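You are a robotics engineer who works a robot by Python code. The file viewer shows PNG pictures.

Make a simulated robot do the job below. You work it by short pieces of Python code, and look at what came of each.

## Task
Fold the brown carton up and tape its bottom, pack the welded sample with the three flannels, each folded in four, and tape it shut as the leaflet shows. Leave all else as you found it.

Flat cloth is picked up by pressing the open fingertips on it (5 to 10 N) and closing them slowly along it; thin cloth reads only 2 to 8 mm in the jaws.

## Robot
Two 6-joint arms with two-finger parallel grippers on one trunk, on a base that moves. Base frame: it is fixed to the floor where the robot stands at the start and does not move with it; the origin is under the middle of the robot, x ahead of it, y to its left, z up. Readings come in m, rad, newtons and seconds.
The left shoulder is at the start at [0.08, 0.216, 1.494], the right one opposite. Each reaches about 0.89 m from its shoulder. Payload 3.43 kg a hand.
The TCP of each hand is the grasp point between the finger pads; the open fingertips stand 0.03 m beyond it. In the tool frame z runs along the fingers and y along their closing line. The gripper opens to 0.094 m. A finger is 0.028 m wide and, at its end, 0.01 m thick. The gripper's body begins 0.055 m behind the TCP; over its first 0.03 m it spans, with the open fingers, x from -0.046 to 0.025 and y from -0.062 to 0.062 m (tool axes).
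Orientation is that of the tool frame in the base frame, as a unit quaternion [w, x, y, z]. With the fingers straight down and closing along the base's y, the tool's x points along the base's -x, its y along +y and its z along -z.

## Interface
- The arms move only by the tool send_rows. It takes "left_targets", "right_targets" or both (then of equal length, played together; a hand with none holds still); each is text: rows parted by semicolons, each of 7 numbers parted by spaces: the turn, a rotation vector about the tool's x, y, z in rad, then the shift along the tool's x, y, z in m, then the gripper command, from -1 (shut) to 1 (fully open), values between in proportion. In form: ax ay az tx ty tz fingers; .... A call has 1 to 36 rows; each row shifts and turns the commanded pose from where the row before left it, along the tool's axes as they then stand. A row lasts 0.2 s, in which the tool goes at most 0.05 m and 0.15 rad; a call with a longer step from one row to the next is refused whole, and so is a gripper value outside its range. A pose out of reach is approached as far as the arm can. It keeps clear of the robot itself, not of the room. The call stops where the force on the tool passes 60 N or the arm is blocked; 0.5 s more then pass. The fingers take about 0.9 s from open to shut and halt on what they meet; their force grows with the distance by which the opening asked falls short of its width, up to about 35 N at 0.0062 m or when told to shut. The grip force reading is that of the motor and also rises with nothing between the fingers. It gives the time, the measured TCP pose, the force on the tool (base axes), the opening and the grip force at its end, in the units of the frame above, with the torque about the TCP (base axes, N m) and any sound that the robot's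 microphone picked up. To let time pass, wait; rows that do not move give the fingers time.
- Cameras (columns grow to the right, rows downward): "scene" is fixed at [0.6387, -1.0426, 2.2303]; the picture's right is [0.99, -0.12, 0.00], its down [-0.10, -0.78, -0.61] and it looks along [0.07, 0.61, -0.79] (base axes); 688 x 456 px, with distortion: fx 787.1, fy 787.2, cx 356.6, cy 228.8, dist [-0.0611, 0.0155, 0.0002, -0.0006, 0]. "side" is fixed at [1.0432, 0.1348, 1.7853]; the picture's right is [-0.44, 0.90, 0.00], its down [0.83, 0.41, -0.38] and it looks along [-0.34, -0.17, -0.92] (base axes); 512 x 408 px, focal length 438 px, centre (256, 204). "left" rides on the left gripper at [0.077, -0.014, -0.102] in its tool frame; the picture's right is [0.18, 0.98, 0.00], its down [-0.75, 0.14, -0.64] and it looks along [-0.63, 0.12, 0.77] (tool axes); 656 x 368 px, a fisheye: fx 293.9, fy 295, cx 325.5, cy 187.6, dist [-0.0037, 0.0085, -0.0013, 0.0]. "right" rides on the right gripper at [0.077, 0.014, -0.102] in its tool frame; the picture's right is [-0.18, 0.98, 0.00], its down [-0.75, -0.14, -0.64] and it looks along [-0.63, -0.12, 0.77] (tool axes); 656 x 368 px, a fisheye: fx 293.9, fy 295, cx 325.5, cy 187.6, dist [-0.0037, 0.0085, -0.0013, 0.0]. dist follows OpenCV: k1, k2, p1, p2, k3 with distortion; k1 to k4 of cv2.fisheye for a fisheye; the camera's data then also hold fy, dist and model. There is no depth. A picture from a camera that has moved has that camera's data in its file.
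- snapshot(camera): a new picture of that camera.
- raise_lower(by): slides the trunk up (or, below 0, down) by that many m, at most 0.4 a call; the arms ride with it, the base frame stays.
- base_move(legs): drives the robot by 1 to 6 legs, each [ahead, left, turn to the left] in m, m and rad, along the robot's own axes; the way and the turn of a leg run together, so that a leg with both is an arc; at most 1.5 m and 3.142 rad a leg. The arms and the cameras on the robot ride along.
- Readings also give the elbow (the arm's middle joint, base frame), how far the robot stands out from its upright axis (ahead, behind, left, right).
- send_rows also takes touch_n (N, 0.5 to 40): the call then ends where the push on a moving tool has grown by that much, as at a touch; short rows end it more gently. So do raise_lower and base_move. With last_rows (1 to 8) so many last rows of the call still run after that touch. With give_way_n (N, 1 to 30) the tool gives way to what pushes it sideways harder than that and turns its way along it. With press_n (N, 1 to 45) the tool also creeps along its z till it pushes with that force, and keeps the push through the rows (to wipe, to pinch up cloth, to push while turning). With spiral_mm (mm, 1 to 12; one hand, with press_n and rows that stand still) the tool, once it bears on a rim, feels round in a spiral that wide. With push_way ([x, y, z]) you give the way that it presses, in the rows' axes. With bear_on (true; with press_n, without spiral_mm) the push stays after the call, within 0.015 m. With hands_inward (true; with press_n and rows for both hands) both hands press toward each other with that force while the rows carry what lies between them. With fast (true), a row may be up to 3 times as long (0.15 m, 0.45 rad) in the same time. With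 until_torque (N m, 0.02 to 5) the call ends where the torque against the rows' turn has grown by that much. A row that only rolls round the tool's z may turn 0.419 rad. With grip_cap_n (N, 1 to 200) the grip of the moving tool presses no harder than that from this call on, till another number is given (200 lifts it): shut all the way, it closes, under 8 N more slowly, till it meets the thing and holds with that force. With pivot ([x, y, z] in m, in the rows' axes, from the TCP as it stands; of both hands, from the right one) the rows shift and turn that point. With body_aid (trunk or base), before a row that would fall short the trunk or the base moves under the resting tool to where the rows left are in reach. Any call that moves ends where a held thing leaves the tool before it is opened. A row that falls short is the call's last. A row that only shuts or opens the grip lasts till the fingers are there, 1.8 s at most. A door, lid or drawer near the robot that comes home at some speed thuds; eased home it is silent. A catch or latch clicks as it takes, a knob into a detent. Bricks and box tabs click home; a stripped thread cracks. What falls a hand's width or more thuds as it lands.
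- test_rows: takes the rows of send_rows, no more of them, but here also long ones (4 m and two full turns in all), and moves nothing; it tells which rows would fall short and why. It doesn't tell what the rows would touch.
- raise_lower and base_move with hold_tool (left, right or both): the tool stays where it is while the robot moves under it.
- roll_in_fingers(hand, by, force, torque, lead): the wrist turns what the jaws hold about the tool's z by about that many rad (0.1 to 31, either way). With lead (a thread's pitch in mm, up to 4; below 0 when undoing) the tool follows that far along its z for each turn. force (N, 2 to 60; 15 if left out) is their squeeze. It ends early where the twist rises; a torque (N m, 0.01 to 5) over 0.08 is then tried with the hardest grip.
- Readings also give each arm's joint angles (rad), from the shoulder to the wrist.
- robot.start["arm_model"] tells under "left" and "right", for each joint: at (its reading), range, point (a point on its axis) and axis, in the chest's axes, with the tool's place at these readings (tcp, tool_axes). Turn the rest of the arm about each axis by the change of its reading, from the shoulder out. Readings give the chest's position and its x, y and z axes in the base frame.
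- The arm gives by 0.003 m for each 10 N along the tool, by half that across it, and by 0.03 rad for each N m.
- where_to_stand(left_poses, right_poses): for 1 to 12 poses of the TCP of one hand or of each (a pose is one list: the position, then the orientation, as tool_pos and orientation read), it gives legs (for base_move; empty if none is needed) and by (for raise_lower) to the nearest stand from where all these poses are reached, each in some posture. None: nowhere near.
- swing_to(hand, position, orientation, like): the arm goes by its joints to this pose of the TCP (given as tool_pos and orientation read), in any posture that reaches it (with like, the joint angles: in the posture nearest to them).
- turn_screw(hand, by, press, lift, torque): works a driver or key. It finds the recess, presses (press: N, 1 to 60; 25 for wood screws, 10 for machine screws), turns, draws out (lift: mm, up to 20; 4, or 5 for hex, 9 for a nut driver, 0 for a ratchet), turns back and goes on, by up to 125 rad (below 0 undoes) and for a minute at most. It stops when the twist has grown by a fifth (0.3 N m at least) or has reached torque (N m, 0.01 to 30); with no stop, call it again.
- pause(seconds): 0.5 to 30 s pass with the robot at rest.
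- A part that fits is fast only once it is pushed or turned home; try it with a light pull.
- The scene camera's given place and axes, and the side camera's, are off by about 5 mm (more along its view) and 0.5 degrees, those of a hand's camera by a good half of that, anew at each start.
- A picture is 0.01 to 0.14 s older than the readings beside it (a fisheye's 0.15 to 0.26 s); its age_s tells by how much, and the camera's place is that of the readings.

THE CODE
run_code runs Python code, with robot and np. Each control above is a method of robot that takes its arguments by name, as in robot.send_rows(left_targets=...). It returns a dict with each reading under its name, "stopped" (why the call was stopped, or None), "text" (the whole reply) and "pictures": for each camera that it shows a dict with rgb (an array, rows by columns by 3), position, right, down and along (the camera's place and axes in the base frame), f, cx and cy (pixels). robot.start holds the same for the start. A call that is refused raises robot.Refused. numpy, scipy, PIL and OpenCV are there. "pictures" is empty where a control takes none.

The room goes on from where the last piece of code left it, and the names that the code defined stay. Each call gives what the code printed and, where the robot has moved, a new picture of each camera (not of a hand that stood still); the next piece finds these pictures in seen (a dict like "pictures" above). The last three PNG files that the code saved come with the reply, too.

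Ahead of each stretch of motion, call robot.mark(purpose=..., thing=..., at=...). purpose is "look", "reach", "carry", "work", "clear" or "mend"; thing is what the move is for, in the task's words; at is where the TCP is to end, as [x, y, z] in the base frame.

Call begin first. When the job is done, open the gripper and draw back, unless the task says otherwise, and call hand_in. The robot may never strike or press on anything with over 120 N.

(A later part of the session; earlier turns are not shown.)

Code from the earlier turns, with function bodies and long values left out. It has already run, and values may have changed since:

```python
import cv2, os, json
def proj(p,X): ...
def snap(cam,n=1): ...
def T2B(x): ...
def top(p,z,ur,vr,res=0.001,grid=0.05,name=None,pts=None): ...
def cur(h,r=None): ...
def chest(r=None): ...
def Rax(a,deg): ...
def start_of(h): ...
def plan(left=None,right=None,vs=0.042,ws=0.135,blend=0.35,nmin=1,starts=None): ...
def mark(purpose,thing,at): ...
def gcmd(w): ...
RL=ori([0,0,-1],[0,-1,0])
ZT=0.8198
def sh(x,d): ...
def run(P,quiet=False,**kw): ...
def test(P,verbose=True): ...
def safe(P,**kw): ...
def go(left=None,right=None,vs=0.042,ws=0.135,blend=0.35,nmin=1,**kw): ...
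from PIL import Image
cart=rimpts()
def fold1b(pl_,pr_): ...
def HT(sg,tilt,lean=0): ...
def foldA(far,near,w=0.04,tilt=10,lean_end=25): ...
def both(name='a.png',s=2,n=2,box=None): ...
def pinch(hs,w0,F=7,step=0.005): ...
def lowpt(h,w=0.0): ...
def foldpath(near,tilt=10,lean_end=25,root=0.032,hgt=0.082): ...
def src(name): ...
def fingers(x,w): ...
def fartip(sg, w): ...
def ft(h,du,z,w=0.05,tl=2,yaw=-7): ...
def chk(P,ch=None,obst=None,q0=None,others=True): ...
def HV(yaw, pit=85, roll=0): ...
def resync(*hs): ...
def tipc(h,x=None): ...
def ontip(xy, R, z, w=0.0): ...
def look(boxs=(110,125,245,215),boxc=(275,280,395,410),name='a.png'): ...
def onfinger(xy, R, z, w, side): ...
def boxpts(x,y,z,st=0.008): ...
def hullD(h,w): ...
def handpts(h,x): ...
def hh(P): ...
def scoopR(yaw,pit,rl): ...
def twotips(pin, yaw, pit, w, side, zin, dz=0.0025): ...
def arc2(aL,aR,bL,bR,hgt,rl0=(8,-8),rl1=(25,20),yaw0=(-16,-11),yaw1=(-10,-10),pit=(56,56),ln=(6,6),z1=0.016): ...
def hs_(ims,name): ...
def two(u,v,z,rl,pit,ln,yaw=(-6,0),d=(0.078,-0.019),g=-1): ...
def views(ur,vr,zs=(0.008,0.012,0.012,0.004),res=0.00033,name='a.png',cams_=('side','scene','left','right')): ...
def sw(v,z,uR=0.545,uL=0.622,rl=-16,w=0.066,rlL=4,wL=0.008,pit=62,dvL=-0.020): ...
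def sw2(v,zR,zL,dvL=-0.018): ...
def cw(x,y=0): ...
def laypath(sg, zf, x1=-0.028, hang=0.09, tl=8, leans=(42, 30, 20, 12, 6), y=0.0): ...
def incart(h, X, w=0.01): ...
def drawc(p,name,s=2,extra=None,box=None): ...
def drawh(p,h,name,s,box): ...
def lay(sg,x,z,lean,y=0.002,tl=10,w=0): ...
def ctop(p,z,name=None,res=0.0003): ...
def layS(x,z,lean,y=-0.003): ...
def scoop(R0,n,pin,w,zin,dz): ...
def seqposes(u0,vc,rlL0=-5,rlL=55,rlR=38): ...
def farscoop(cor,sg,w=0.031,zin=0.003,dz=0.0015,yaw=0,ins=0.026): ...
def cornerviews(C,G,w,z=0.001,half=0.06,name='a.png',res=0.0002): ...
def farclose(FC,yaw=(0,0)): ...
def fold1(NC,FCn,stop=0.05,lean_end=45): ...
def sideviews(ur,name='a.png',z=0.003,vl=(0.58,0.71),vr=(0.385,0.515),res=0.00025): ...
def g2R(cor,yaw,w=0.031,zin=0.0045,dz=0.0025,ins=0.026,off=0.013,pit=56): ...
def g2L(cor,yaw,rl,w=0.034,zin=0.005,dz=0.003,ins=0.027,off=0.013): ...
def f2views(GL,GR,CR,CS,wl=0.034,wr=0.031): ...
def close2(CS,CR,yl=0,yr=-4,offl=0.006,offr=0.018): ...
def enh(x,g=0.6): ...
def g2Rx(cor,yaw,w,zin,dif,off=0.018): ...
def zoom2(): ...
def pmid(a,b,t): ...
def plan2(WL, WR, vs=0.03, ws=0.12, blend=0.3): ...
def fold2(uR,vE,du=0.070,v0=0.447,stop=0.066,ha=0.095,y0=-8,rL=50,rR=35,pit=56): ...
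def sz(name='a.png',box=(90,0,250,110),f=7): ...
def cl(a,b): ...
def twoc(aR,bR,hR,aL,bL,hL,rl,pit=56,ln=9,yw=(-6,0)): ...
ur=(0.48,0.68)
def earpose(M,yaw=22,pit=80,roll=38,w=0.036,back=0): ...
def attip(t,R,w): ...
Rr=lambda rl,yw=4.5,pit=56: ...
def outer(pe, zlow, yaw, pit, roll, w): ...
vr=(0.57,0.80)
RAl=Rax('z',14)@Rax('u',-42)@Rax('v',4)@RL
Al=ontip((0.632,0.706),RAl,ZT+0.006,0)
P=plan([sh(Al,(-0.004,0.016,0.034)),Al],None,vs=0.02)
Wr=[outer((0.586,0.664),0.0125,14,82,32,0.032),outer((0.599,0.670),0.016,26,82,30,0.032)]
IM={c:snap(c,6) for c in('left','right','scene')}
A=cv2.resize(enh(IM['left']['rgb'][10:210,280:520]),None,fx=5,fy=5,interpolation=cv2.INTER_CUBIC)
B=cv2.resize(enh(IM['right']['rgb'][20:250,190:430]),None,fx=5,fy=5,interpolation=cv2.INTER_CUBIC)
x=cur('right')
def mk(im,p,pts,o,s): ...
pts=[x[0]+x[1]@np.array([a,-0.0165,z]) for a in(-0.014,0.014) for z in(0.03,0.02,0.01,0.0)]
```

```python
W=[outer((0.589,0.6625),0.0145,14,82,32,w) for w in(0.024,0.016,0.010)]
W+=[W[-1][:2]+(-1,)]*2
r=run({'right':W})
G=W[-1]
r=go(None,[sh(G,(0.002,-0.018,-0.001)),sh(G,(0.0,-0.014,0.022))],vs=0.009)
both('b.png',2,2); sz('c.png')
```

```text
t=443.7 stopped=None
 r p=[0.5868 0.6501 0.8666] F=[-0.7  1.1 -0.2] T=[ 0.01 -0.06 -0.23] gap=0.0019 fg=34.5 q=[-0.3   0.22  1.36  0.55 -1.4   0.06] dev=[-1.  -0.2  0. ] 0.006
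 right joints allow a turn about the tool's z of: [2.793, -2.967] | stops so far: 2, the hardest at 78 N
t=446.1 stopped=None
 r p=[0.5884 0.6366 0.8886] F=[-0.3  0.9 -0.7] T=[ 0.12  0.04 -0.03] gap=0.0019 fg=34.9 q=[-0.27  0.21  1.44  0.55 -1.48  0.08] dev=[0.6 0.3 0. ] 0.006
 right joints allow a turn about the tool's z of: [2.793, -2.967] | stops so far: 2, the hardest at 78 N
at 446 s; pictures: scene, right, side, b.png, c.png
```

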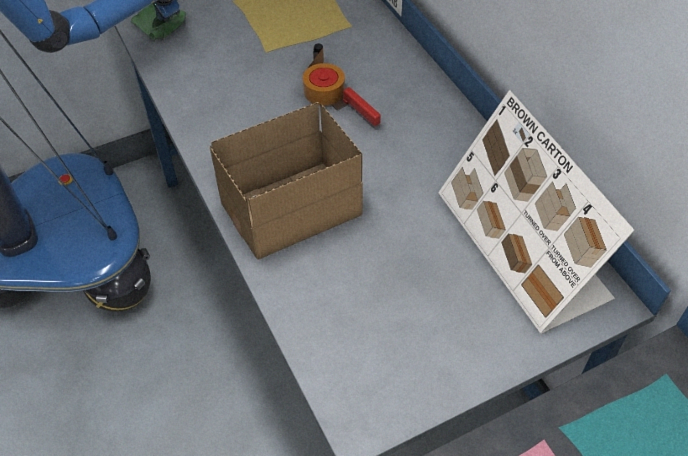

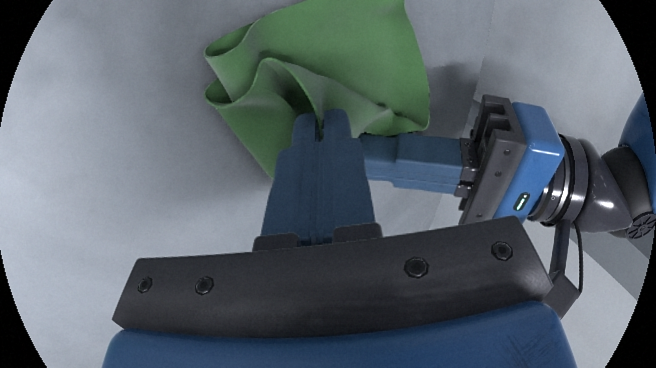

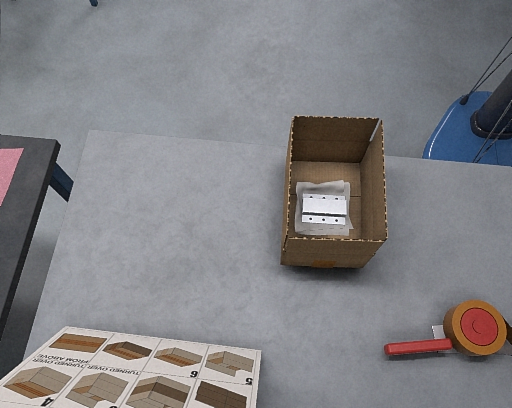

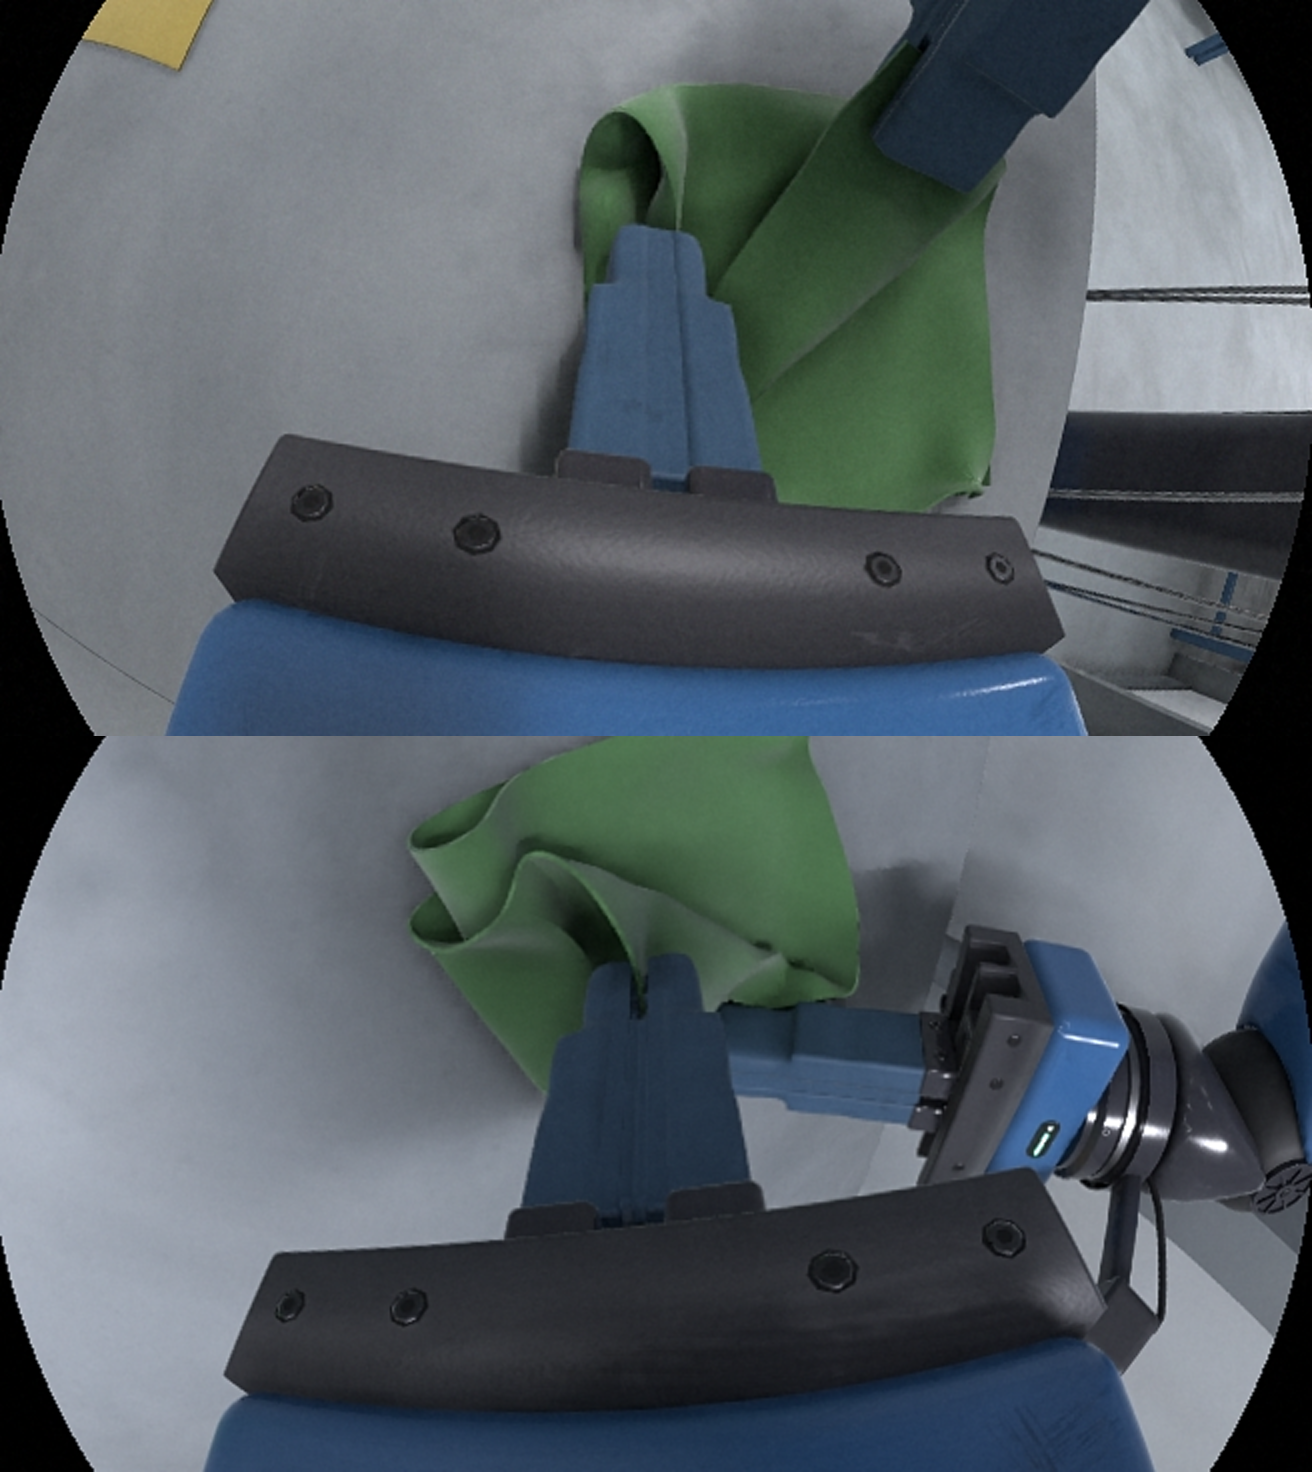

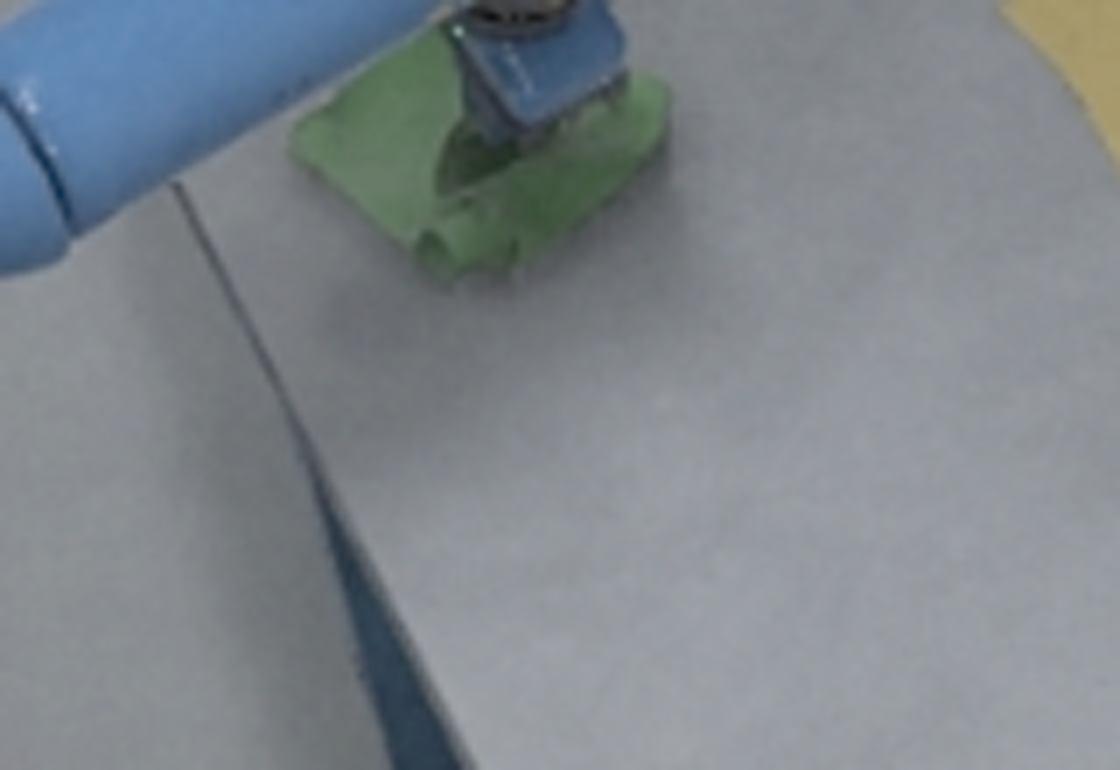

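```python
IM={c:snap(c,5) for c in('left','right','scene')}
hs_([top(IM['left'],ZT+0.006,ur,vr,0.00035,0.01),top(IM['right'],ZT+0.008,ur,vr,0.00035,0.01)],'a.png')
print(tipc('right'))
def tp(u,v,h,yw,pt,rl,w=0): return attip([u,v,ZT+h],HV(yw,pt,rl),w)
W=[tp(0.572,0.676,0.068,42,64,12),tp(0.546,0.696,0.052,68,62,-12),tp(0.522,0.708,0.026,88,66,-32)]
P=plan(None,W,vs=0.016,ws=0.12); chk(P,chest(),cart)
print(hh({'left':[cur('left')+(-1,)]*len(P['right']),'right':P['right']})); print(test(P))
```

```text
[0.5885 0.6528 0.8633]
right mar [1.15 1.04 0.82 2.33 0.53 2.1 ]  min|q6| 0.92 maxdq 0.08 Dmax 0.556 end [-0.72 -0.12  1.71 -0.06 -0.92 -0.9 ] | carton 0.459@0 mast 0.061 lowest 0.0184
arms 0.031@7 of 16 (end 0.051)
[0.043 0.041 0.041 0.042 0.043 0.038 0.035 0.036 0.038 0.038 0.036 0.036 0.041 0.046 0.051 0.054]
TEST: every row is in reach
True
at 446 s; pictures: scene, side, a.png
```

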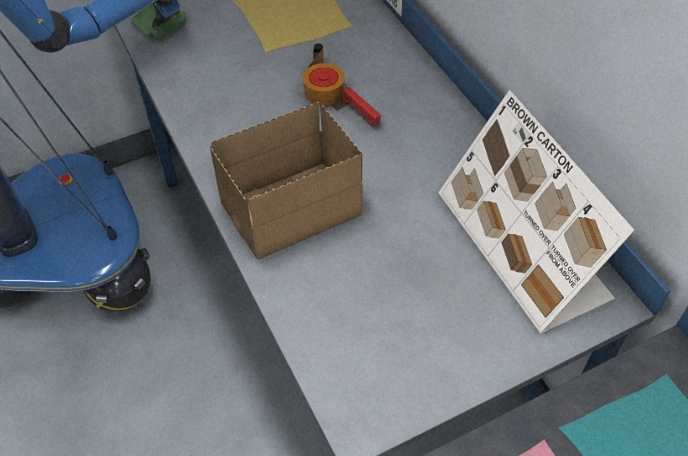

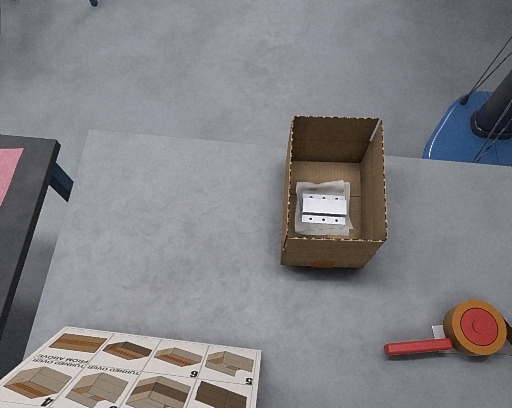

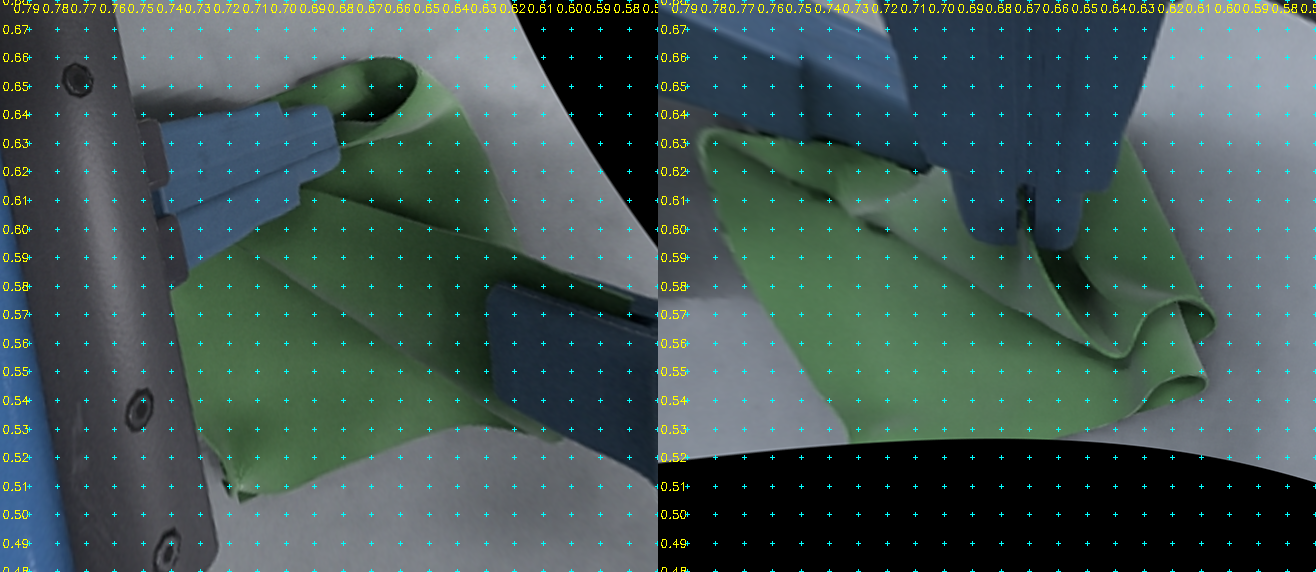

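```python
resync('left'); c0=start_of('left')
Lup=(c0[0]+[0.006,0.030,0.036],c0[1],gcmd(0.008))
Pl=plan([Lup],None,vs=0.02)['left']; n=len(P['right'])
PP={'left':Pl+[Lup]*(n+2-len(Pl)),'right':[start_of('right')[:2]+(-1,)]*2+P['right']}
print(hh(PP).min())
mark('mend','green flannel',W[-1][0])
r=safe(PP)
IM={c:snap(c,5) for c in('left','right','scene')}
hs_([top(IM['left'],ZT+0.006,ur,vr,0.00035,0.01),top(IM['right'],ZT+0.008,ur,vr,0.00035,0.01)],'a.png')
both('b.png',2,2); sz('c.png')
```

```text
0.047
t=450.7 stopped=None
 l p=[0.6362 0.7487 0.8861] F=[-0.6 -0.4 -1. ] T=[-0.13  0.03  0.1 ] gap=0.0083 fg=0.0 q=[ 0.09  0.28  1.27  0.74 -1.53  1.66] dev=[-0.2 -0.5 -3.7] 0.007
 r p=[0.5076 0.6967 0.8684] F=[-0.7  0.1  0.7] T=[-0.01  0.08 -0.04] gap=0.0019 fg=34.8 q=[-0.72 -0.11  1.72 -0.06 -0.93 -0.9 ] dev=[ 0.6  0.4 -0.6] 0.008
 left joints allow a turn about the tool's z of: [4.538, -1.222] | right joints allow a turn about the tool's z of: [3.84, -2.094] | stops so far: 2, the hardest at 78 N
at 451 s; pictures: scene, right, left, side, a.png, b.png, c.png
```

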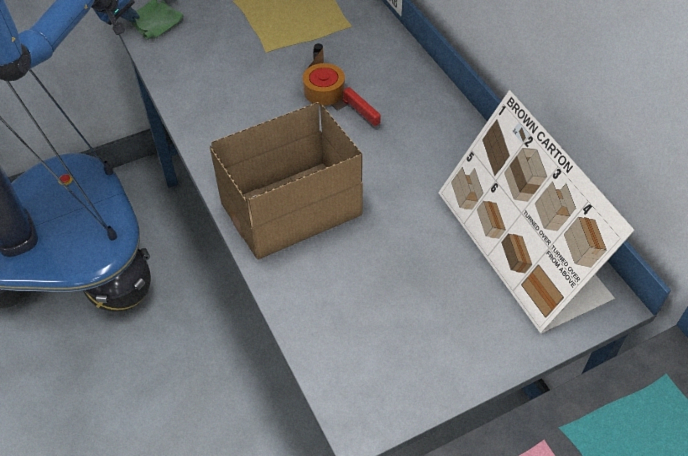

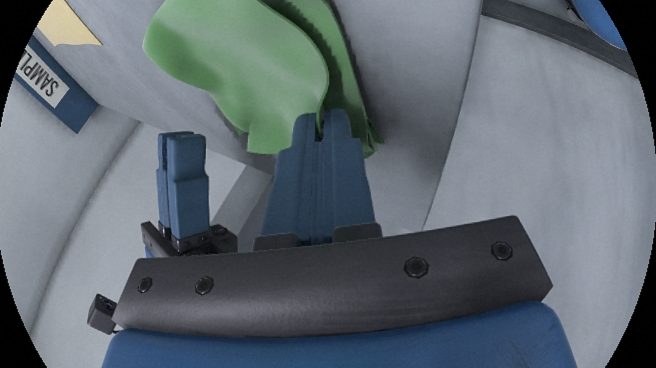

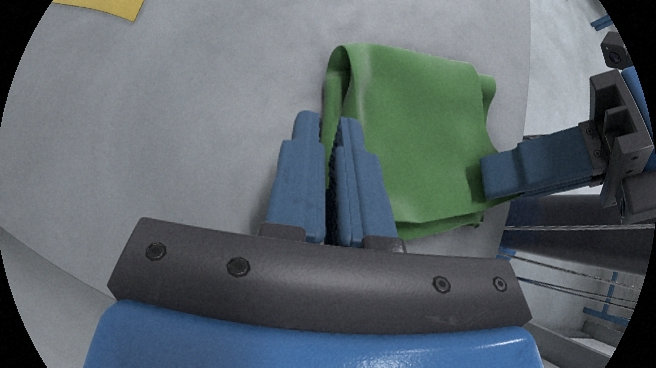

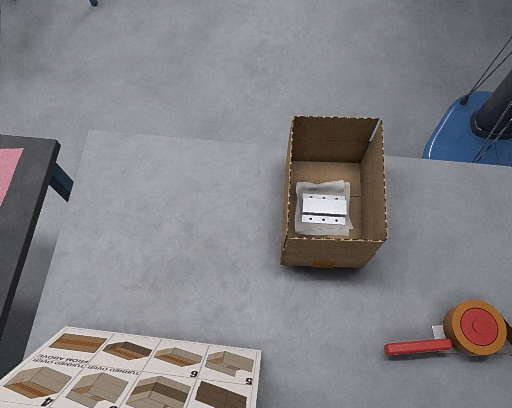

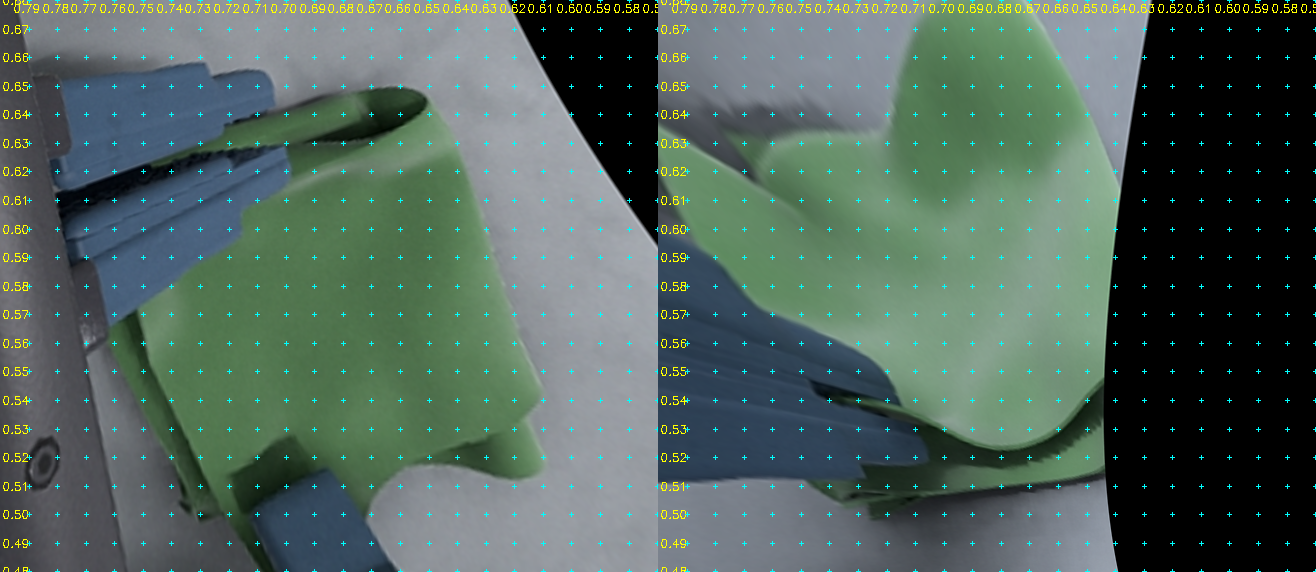

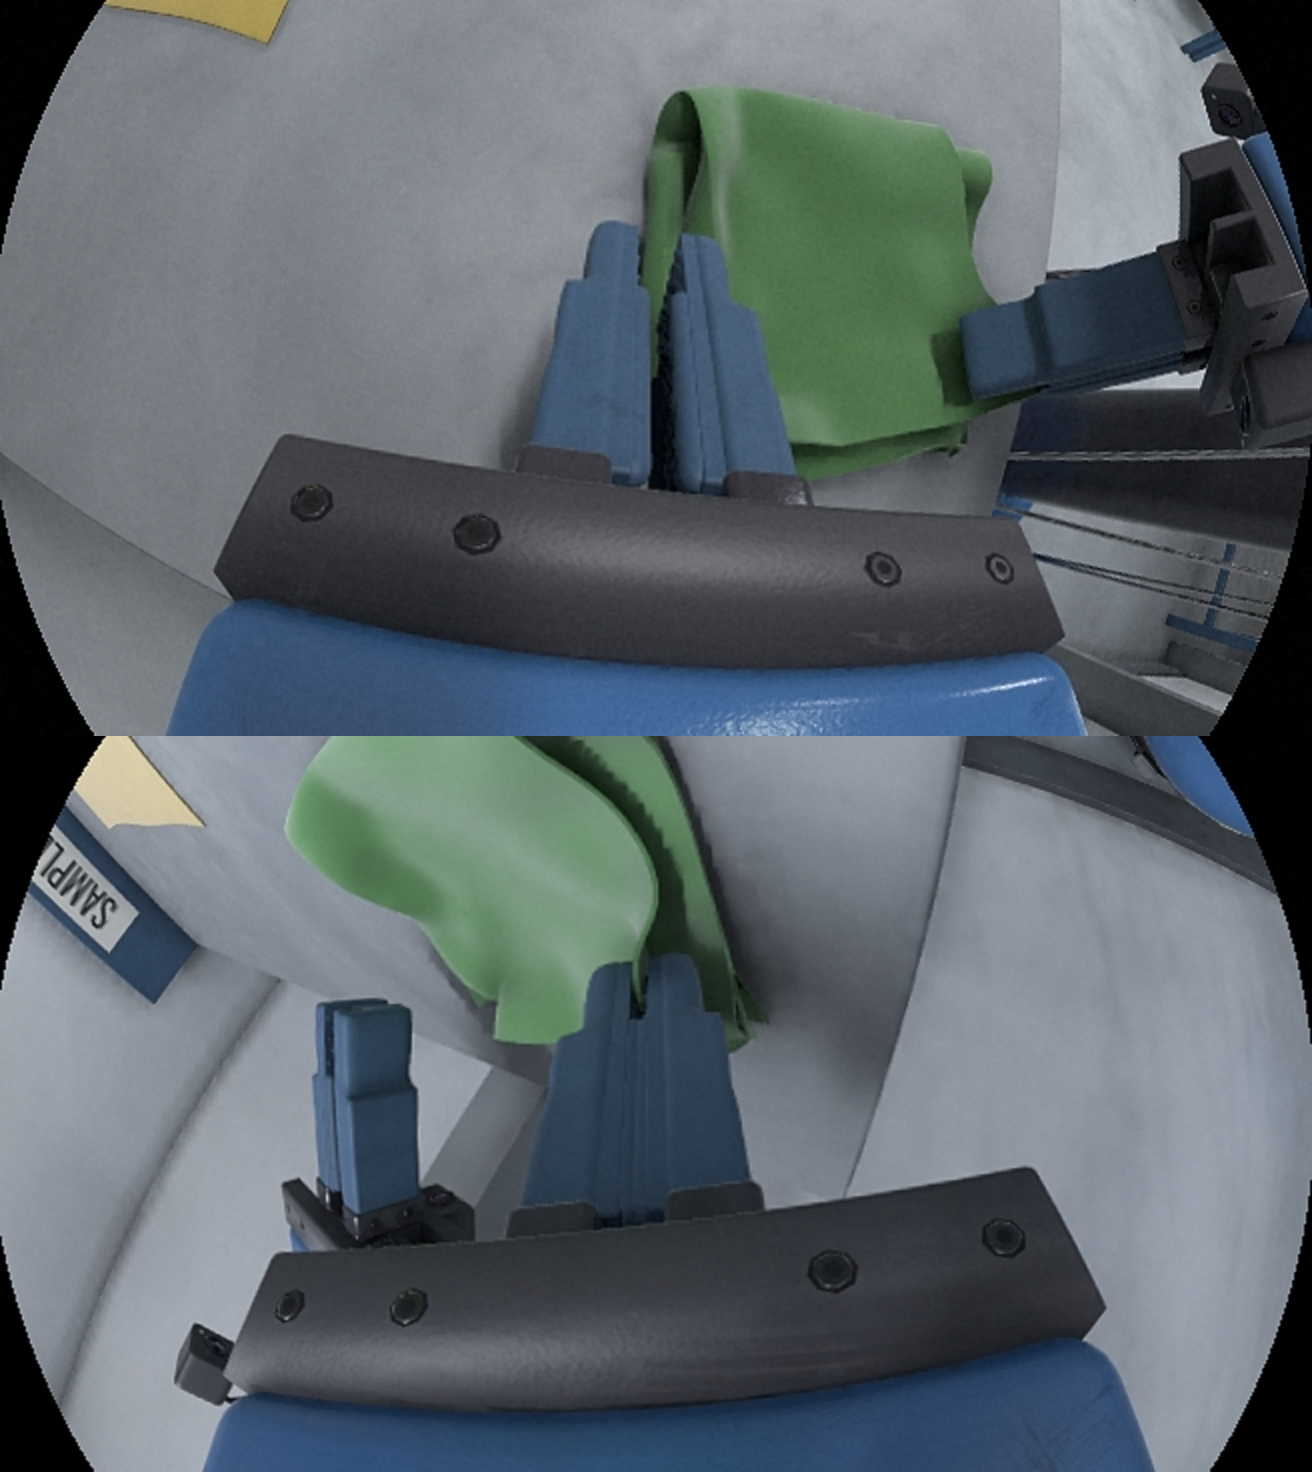

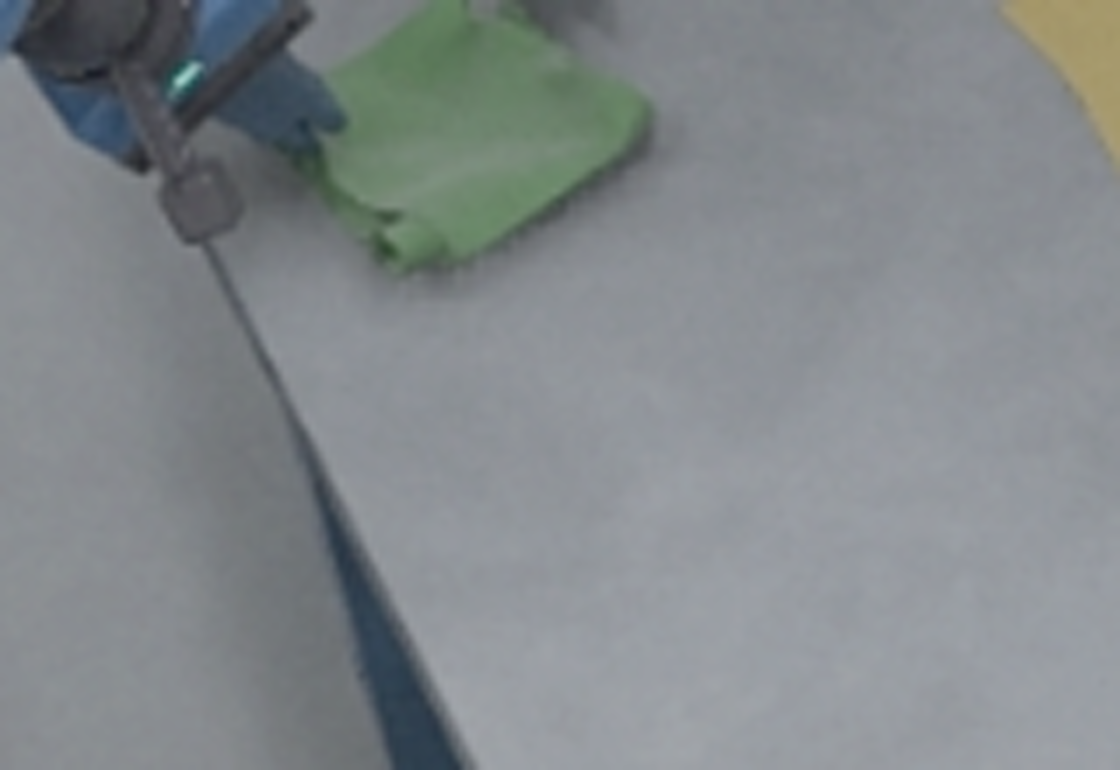

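```python
def pickpose(sp,YW,w=0.046,dz=0.006,zin=0.009,ins=0.040):
    duu=(Rax('z',YW)@[1,0,0])[:2]; dvv=(Rax('z',YW)@[0,1,0])[:2]
    return twotips(np.array(sp)+dvv*ins-duu*0.014,YW,87,w,1,ZT+zin,dz=dz)
sp=np.array([0.584,0.626]); YW=19
G=pickpose(sp,YW); print([f[f[:,2].argmin()] for f in fingers(G,0.046)],tipc('right',G))
c0=start_of('right')
W0=[(c0[0]+[-0.002,0,-0.001],c0[1],gcmd(0.018))]*3
W=[(c0[0]+[-0.026,0.0,0.016],c0[1],gcmd(0.018)),tp(0.505,0.695,0.075,75,70,-22,0.022),sh(G,(-0.004,-0.002,0.05))]
Pr=W0+plan(None,W,vs=0.028,starts={'right':W0[-1]})['right']
L2=(np.array([0.63,0.80,0.93]),Rax('z',8)@Rax('u',-40)@RL,gcmd(0.02))
resync('left'); Pl=plan([L2],None,vs=0.02)['left']
PP={'left':[start_of('left')[:2]+(gcmd(0.008),)]*3+Pl+[L2]*(len(Pr)-3-len(Pl)),'right':Pr}
print(hh(PP).min(),hh({'left':[L2],'right':[G]})); chk(PP,chest(),cart)
mark('reach','green flannel',G[0])
r=safe(PP)
IM={c:snap(c,5) for c in('left','right','scene')}
hs_([top(IM['left'],ZT+0.008,ur,vr,0.00035,0.01),top(IM['right'],ZT+0.008,ur,vr,0.00035,0.01)],'a.png')
both('b.png',2,2); sz('c.png')
```

```text
[array([0.5574, 0.6602, 0.8288]), array([0.5745, 0.6104, 0.8229])] [0.5784 0.6421 0.8266]
0.068 [0.067]
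left mar [1.68 1.43 1.14 2.12 0.29 1.35]  min|q6| 1.53 maxdq 0.05 Dmax 0.593 end [ 0.19  0.28  1.42  0.71 -1.72  1.6 ] | carton 0.739@0 mast 0.087 lowest 0.0345
right mar [1.09 0.99 0.68 2.72 0.3  2.11]  min|q6| 0.91 maxdq 0.15 Dmax 0.544 end [-0.46  0.26  1.52  0.11 -1.71  0.16] | carton 0.480@16 mast 0.056 lowest 0.0126
arms 0.062@0 of 17 (end 0.081)
t=454.6 stopped=None
 l p=[0.6302 0.8003 0.9304] F=[-0.4 -0.  -0.2] T=[-0.04  0.    0.15] gap=0.0186 fg=0.1 q=[ 0.19  0.28  1.43  0.7  -1.72  1.61] dev=[0.2 0.3 0.4] 0.010
 r p=[0.5737 0.6366 0.9062] F=[-2.4  0.5  0.7] T=[ 0.02 -0.32  0.09] gap=0.0459 fg=0.0 q=[-0.46  0.26  1.52  0.11 -1.72  0.17] dev=[-0.4  0.4 -0.2] 0.007
 left joints allow a turn about the tool's z of: [4.538, -1.396] | right joints allow a turn about the tool's z of: [2.793, -3.142] | stops so far: 2, the hardest at 78 N
at 455 s; pictures: scene, right, left, side, a.png, b.png, c.png
```

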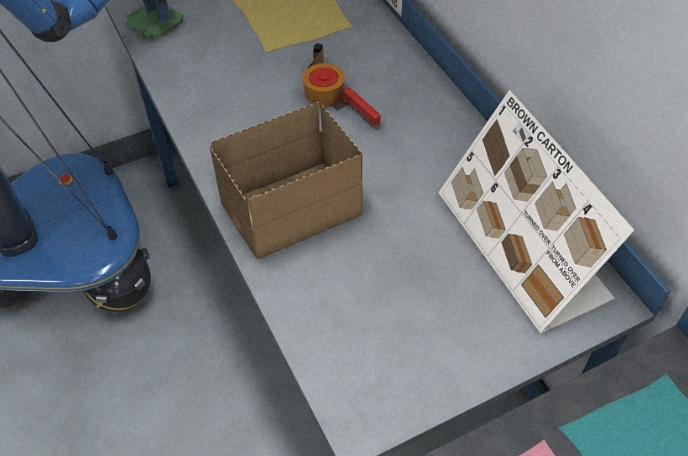

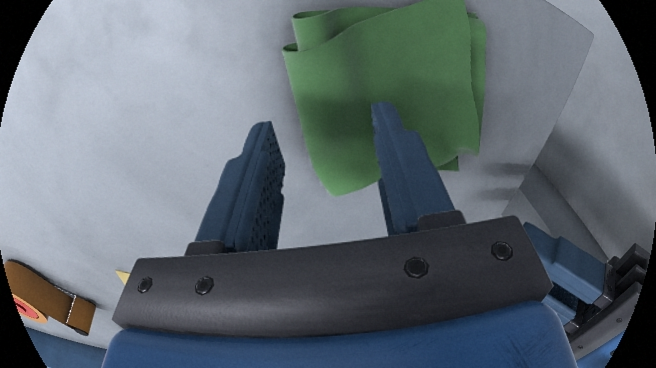

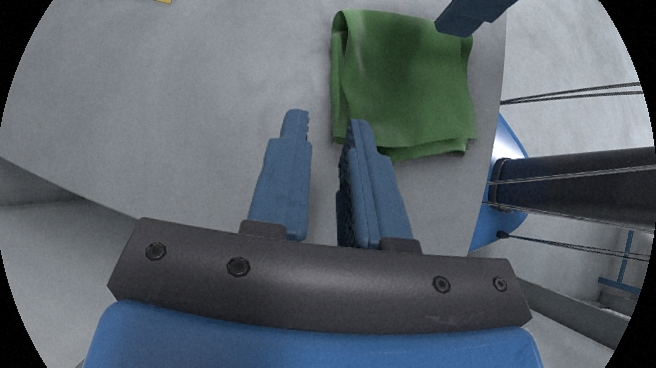

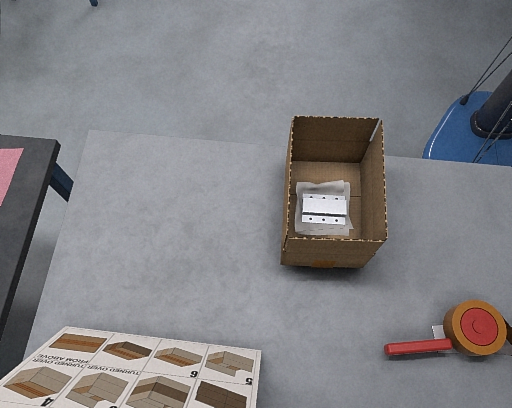

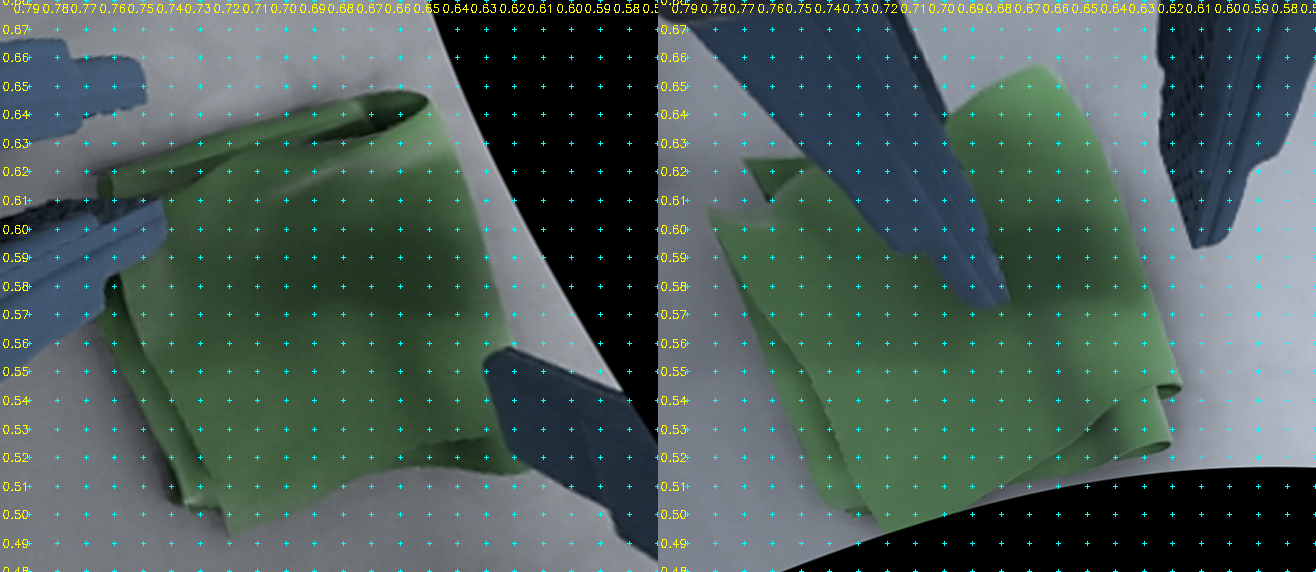

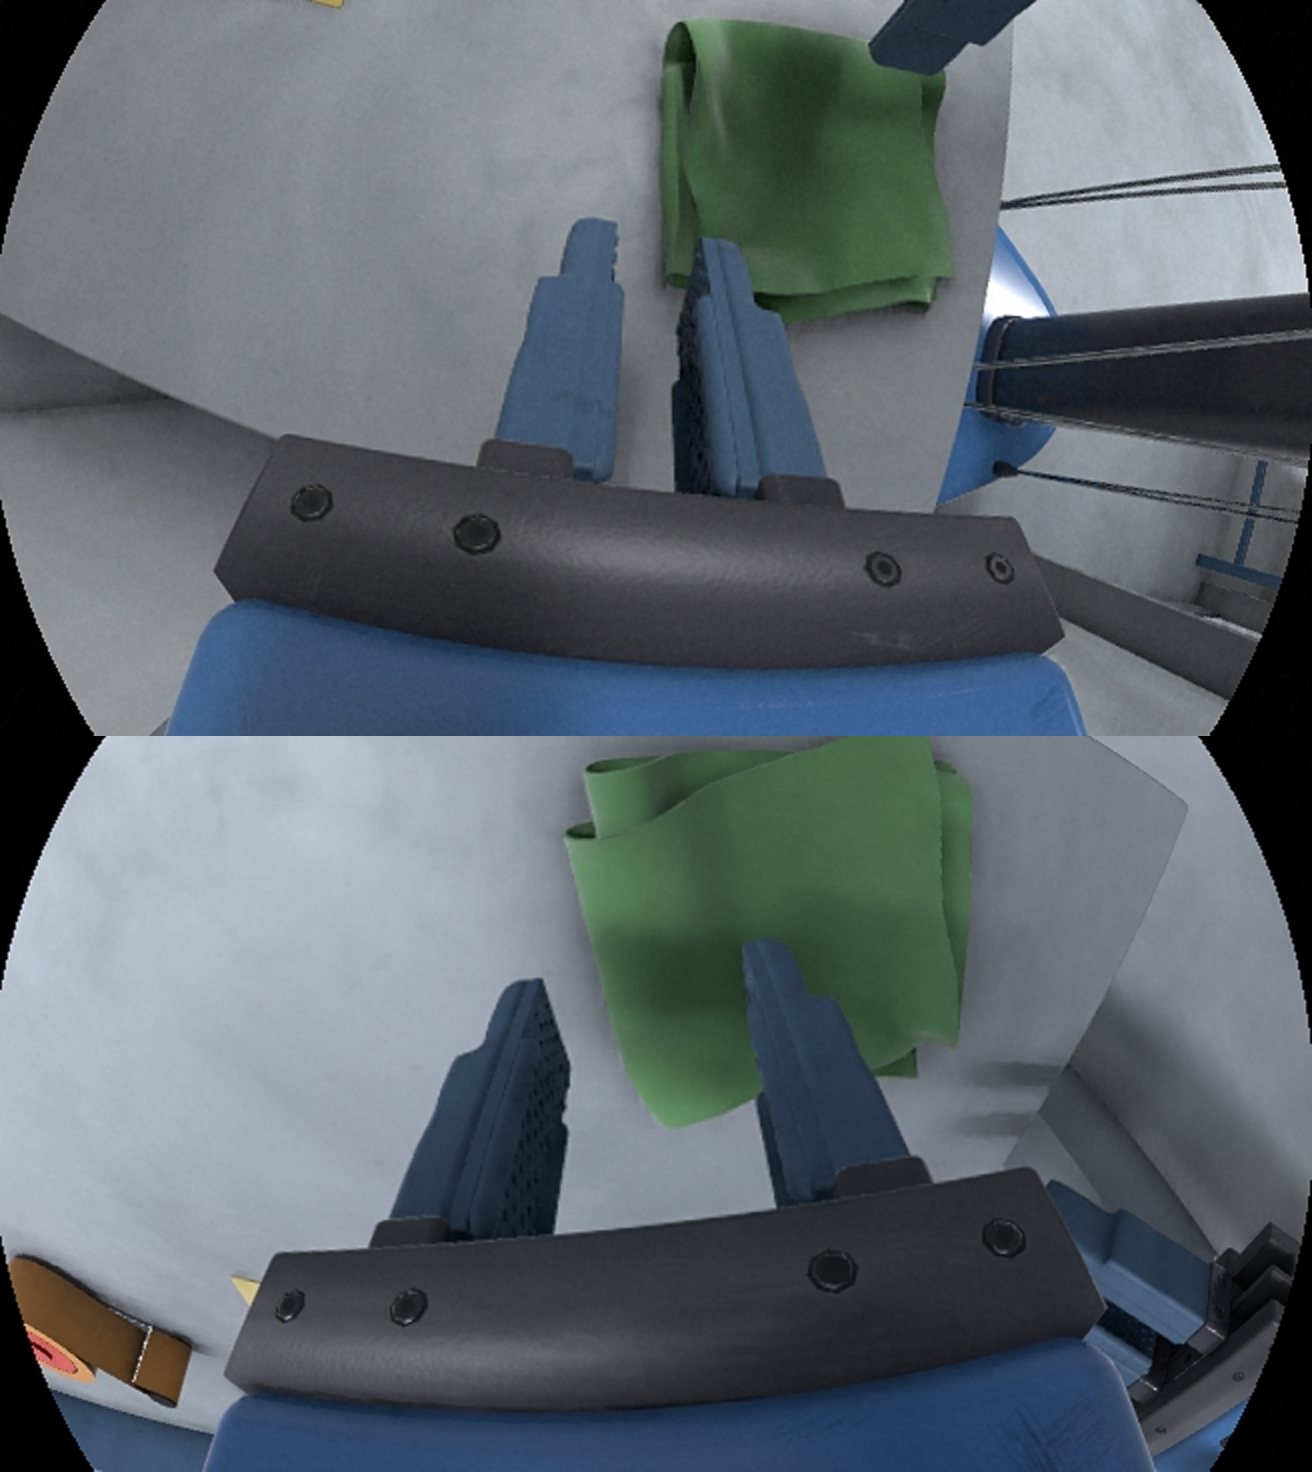

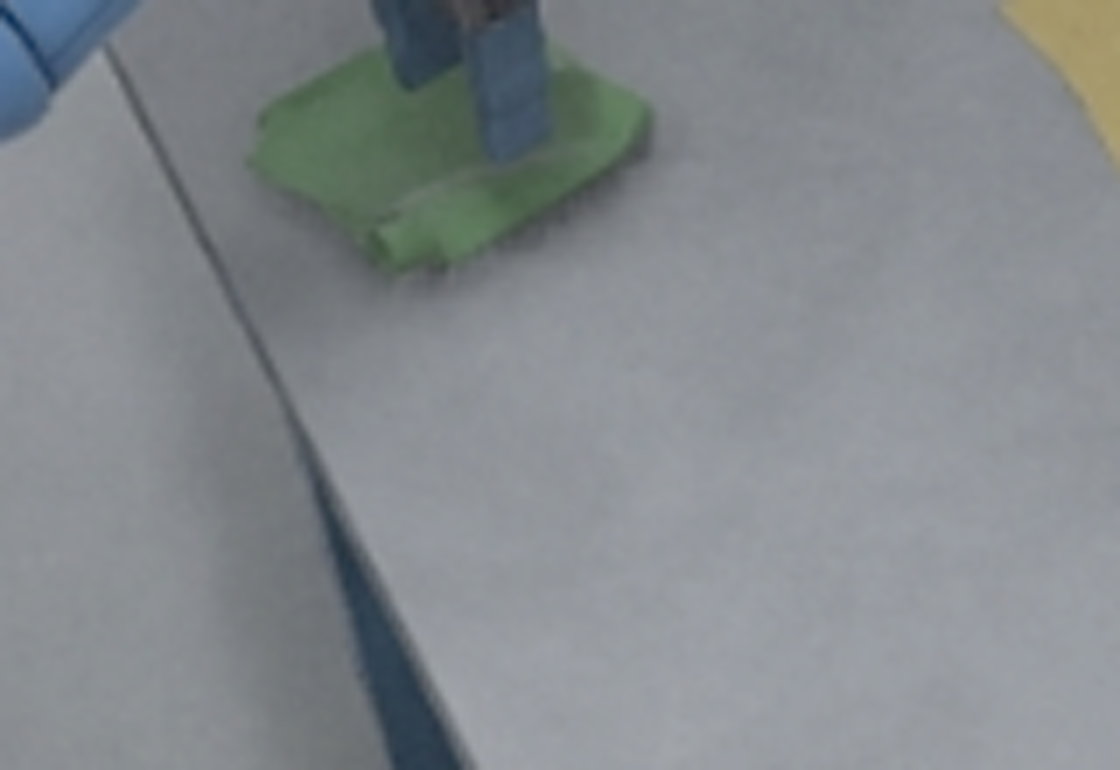

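```python
sp=np.array([0.590,0.631]); YW=20
G=pickpose(sp,YW,0.047)
mark('reach','green flannel',G[0])
r=go(None,[sh(G,(0,0,0.012)),G],vs=0.018,quiet=True)
B=[pickpose(sp,YW,w,dz) for w,dz in((0.047,0.006),(0.047,0.006),(0.040,0.0057),(0.033,0.0053),(0.027,0.005),(0.021,0.0045),(0.016,0.004))]
B+=[B[-1][:2]+(-1,)]*2
r=run({'right':B},press_n=6)
print([f[:,2].min()-ZT for f in fingers(cur('right'),0.008)])
both('b.png',2,2)
```

```text
t=458.2 stopped=None
 r p=[0.5797 0.6557 0.8529] F=[-1.6  0.1  6.2] T=[-0.01 -0.15  0.19] gap=0.0086 fg=33.7 q=[-0.45  0.3   1.29  0.19 -1.52  0.12]
 right joints allow a turn about the tool's z of: [2.793, -3.142] | stops so far: 2, the hardest at 78 N
[np.float64(0.004040408058719525), np.float64(0.001603569913473657)]
at 458 s; pictures: scene, right, side, b.png
```

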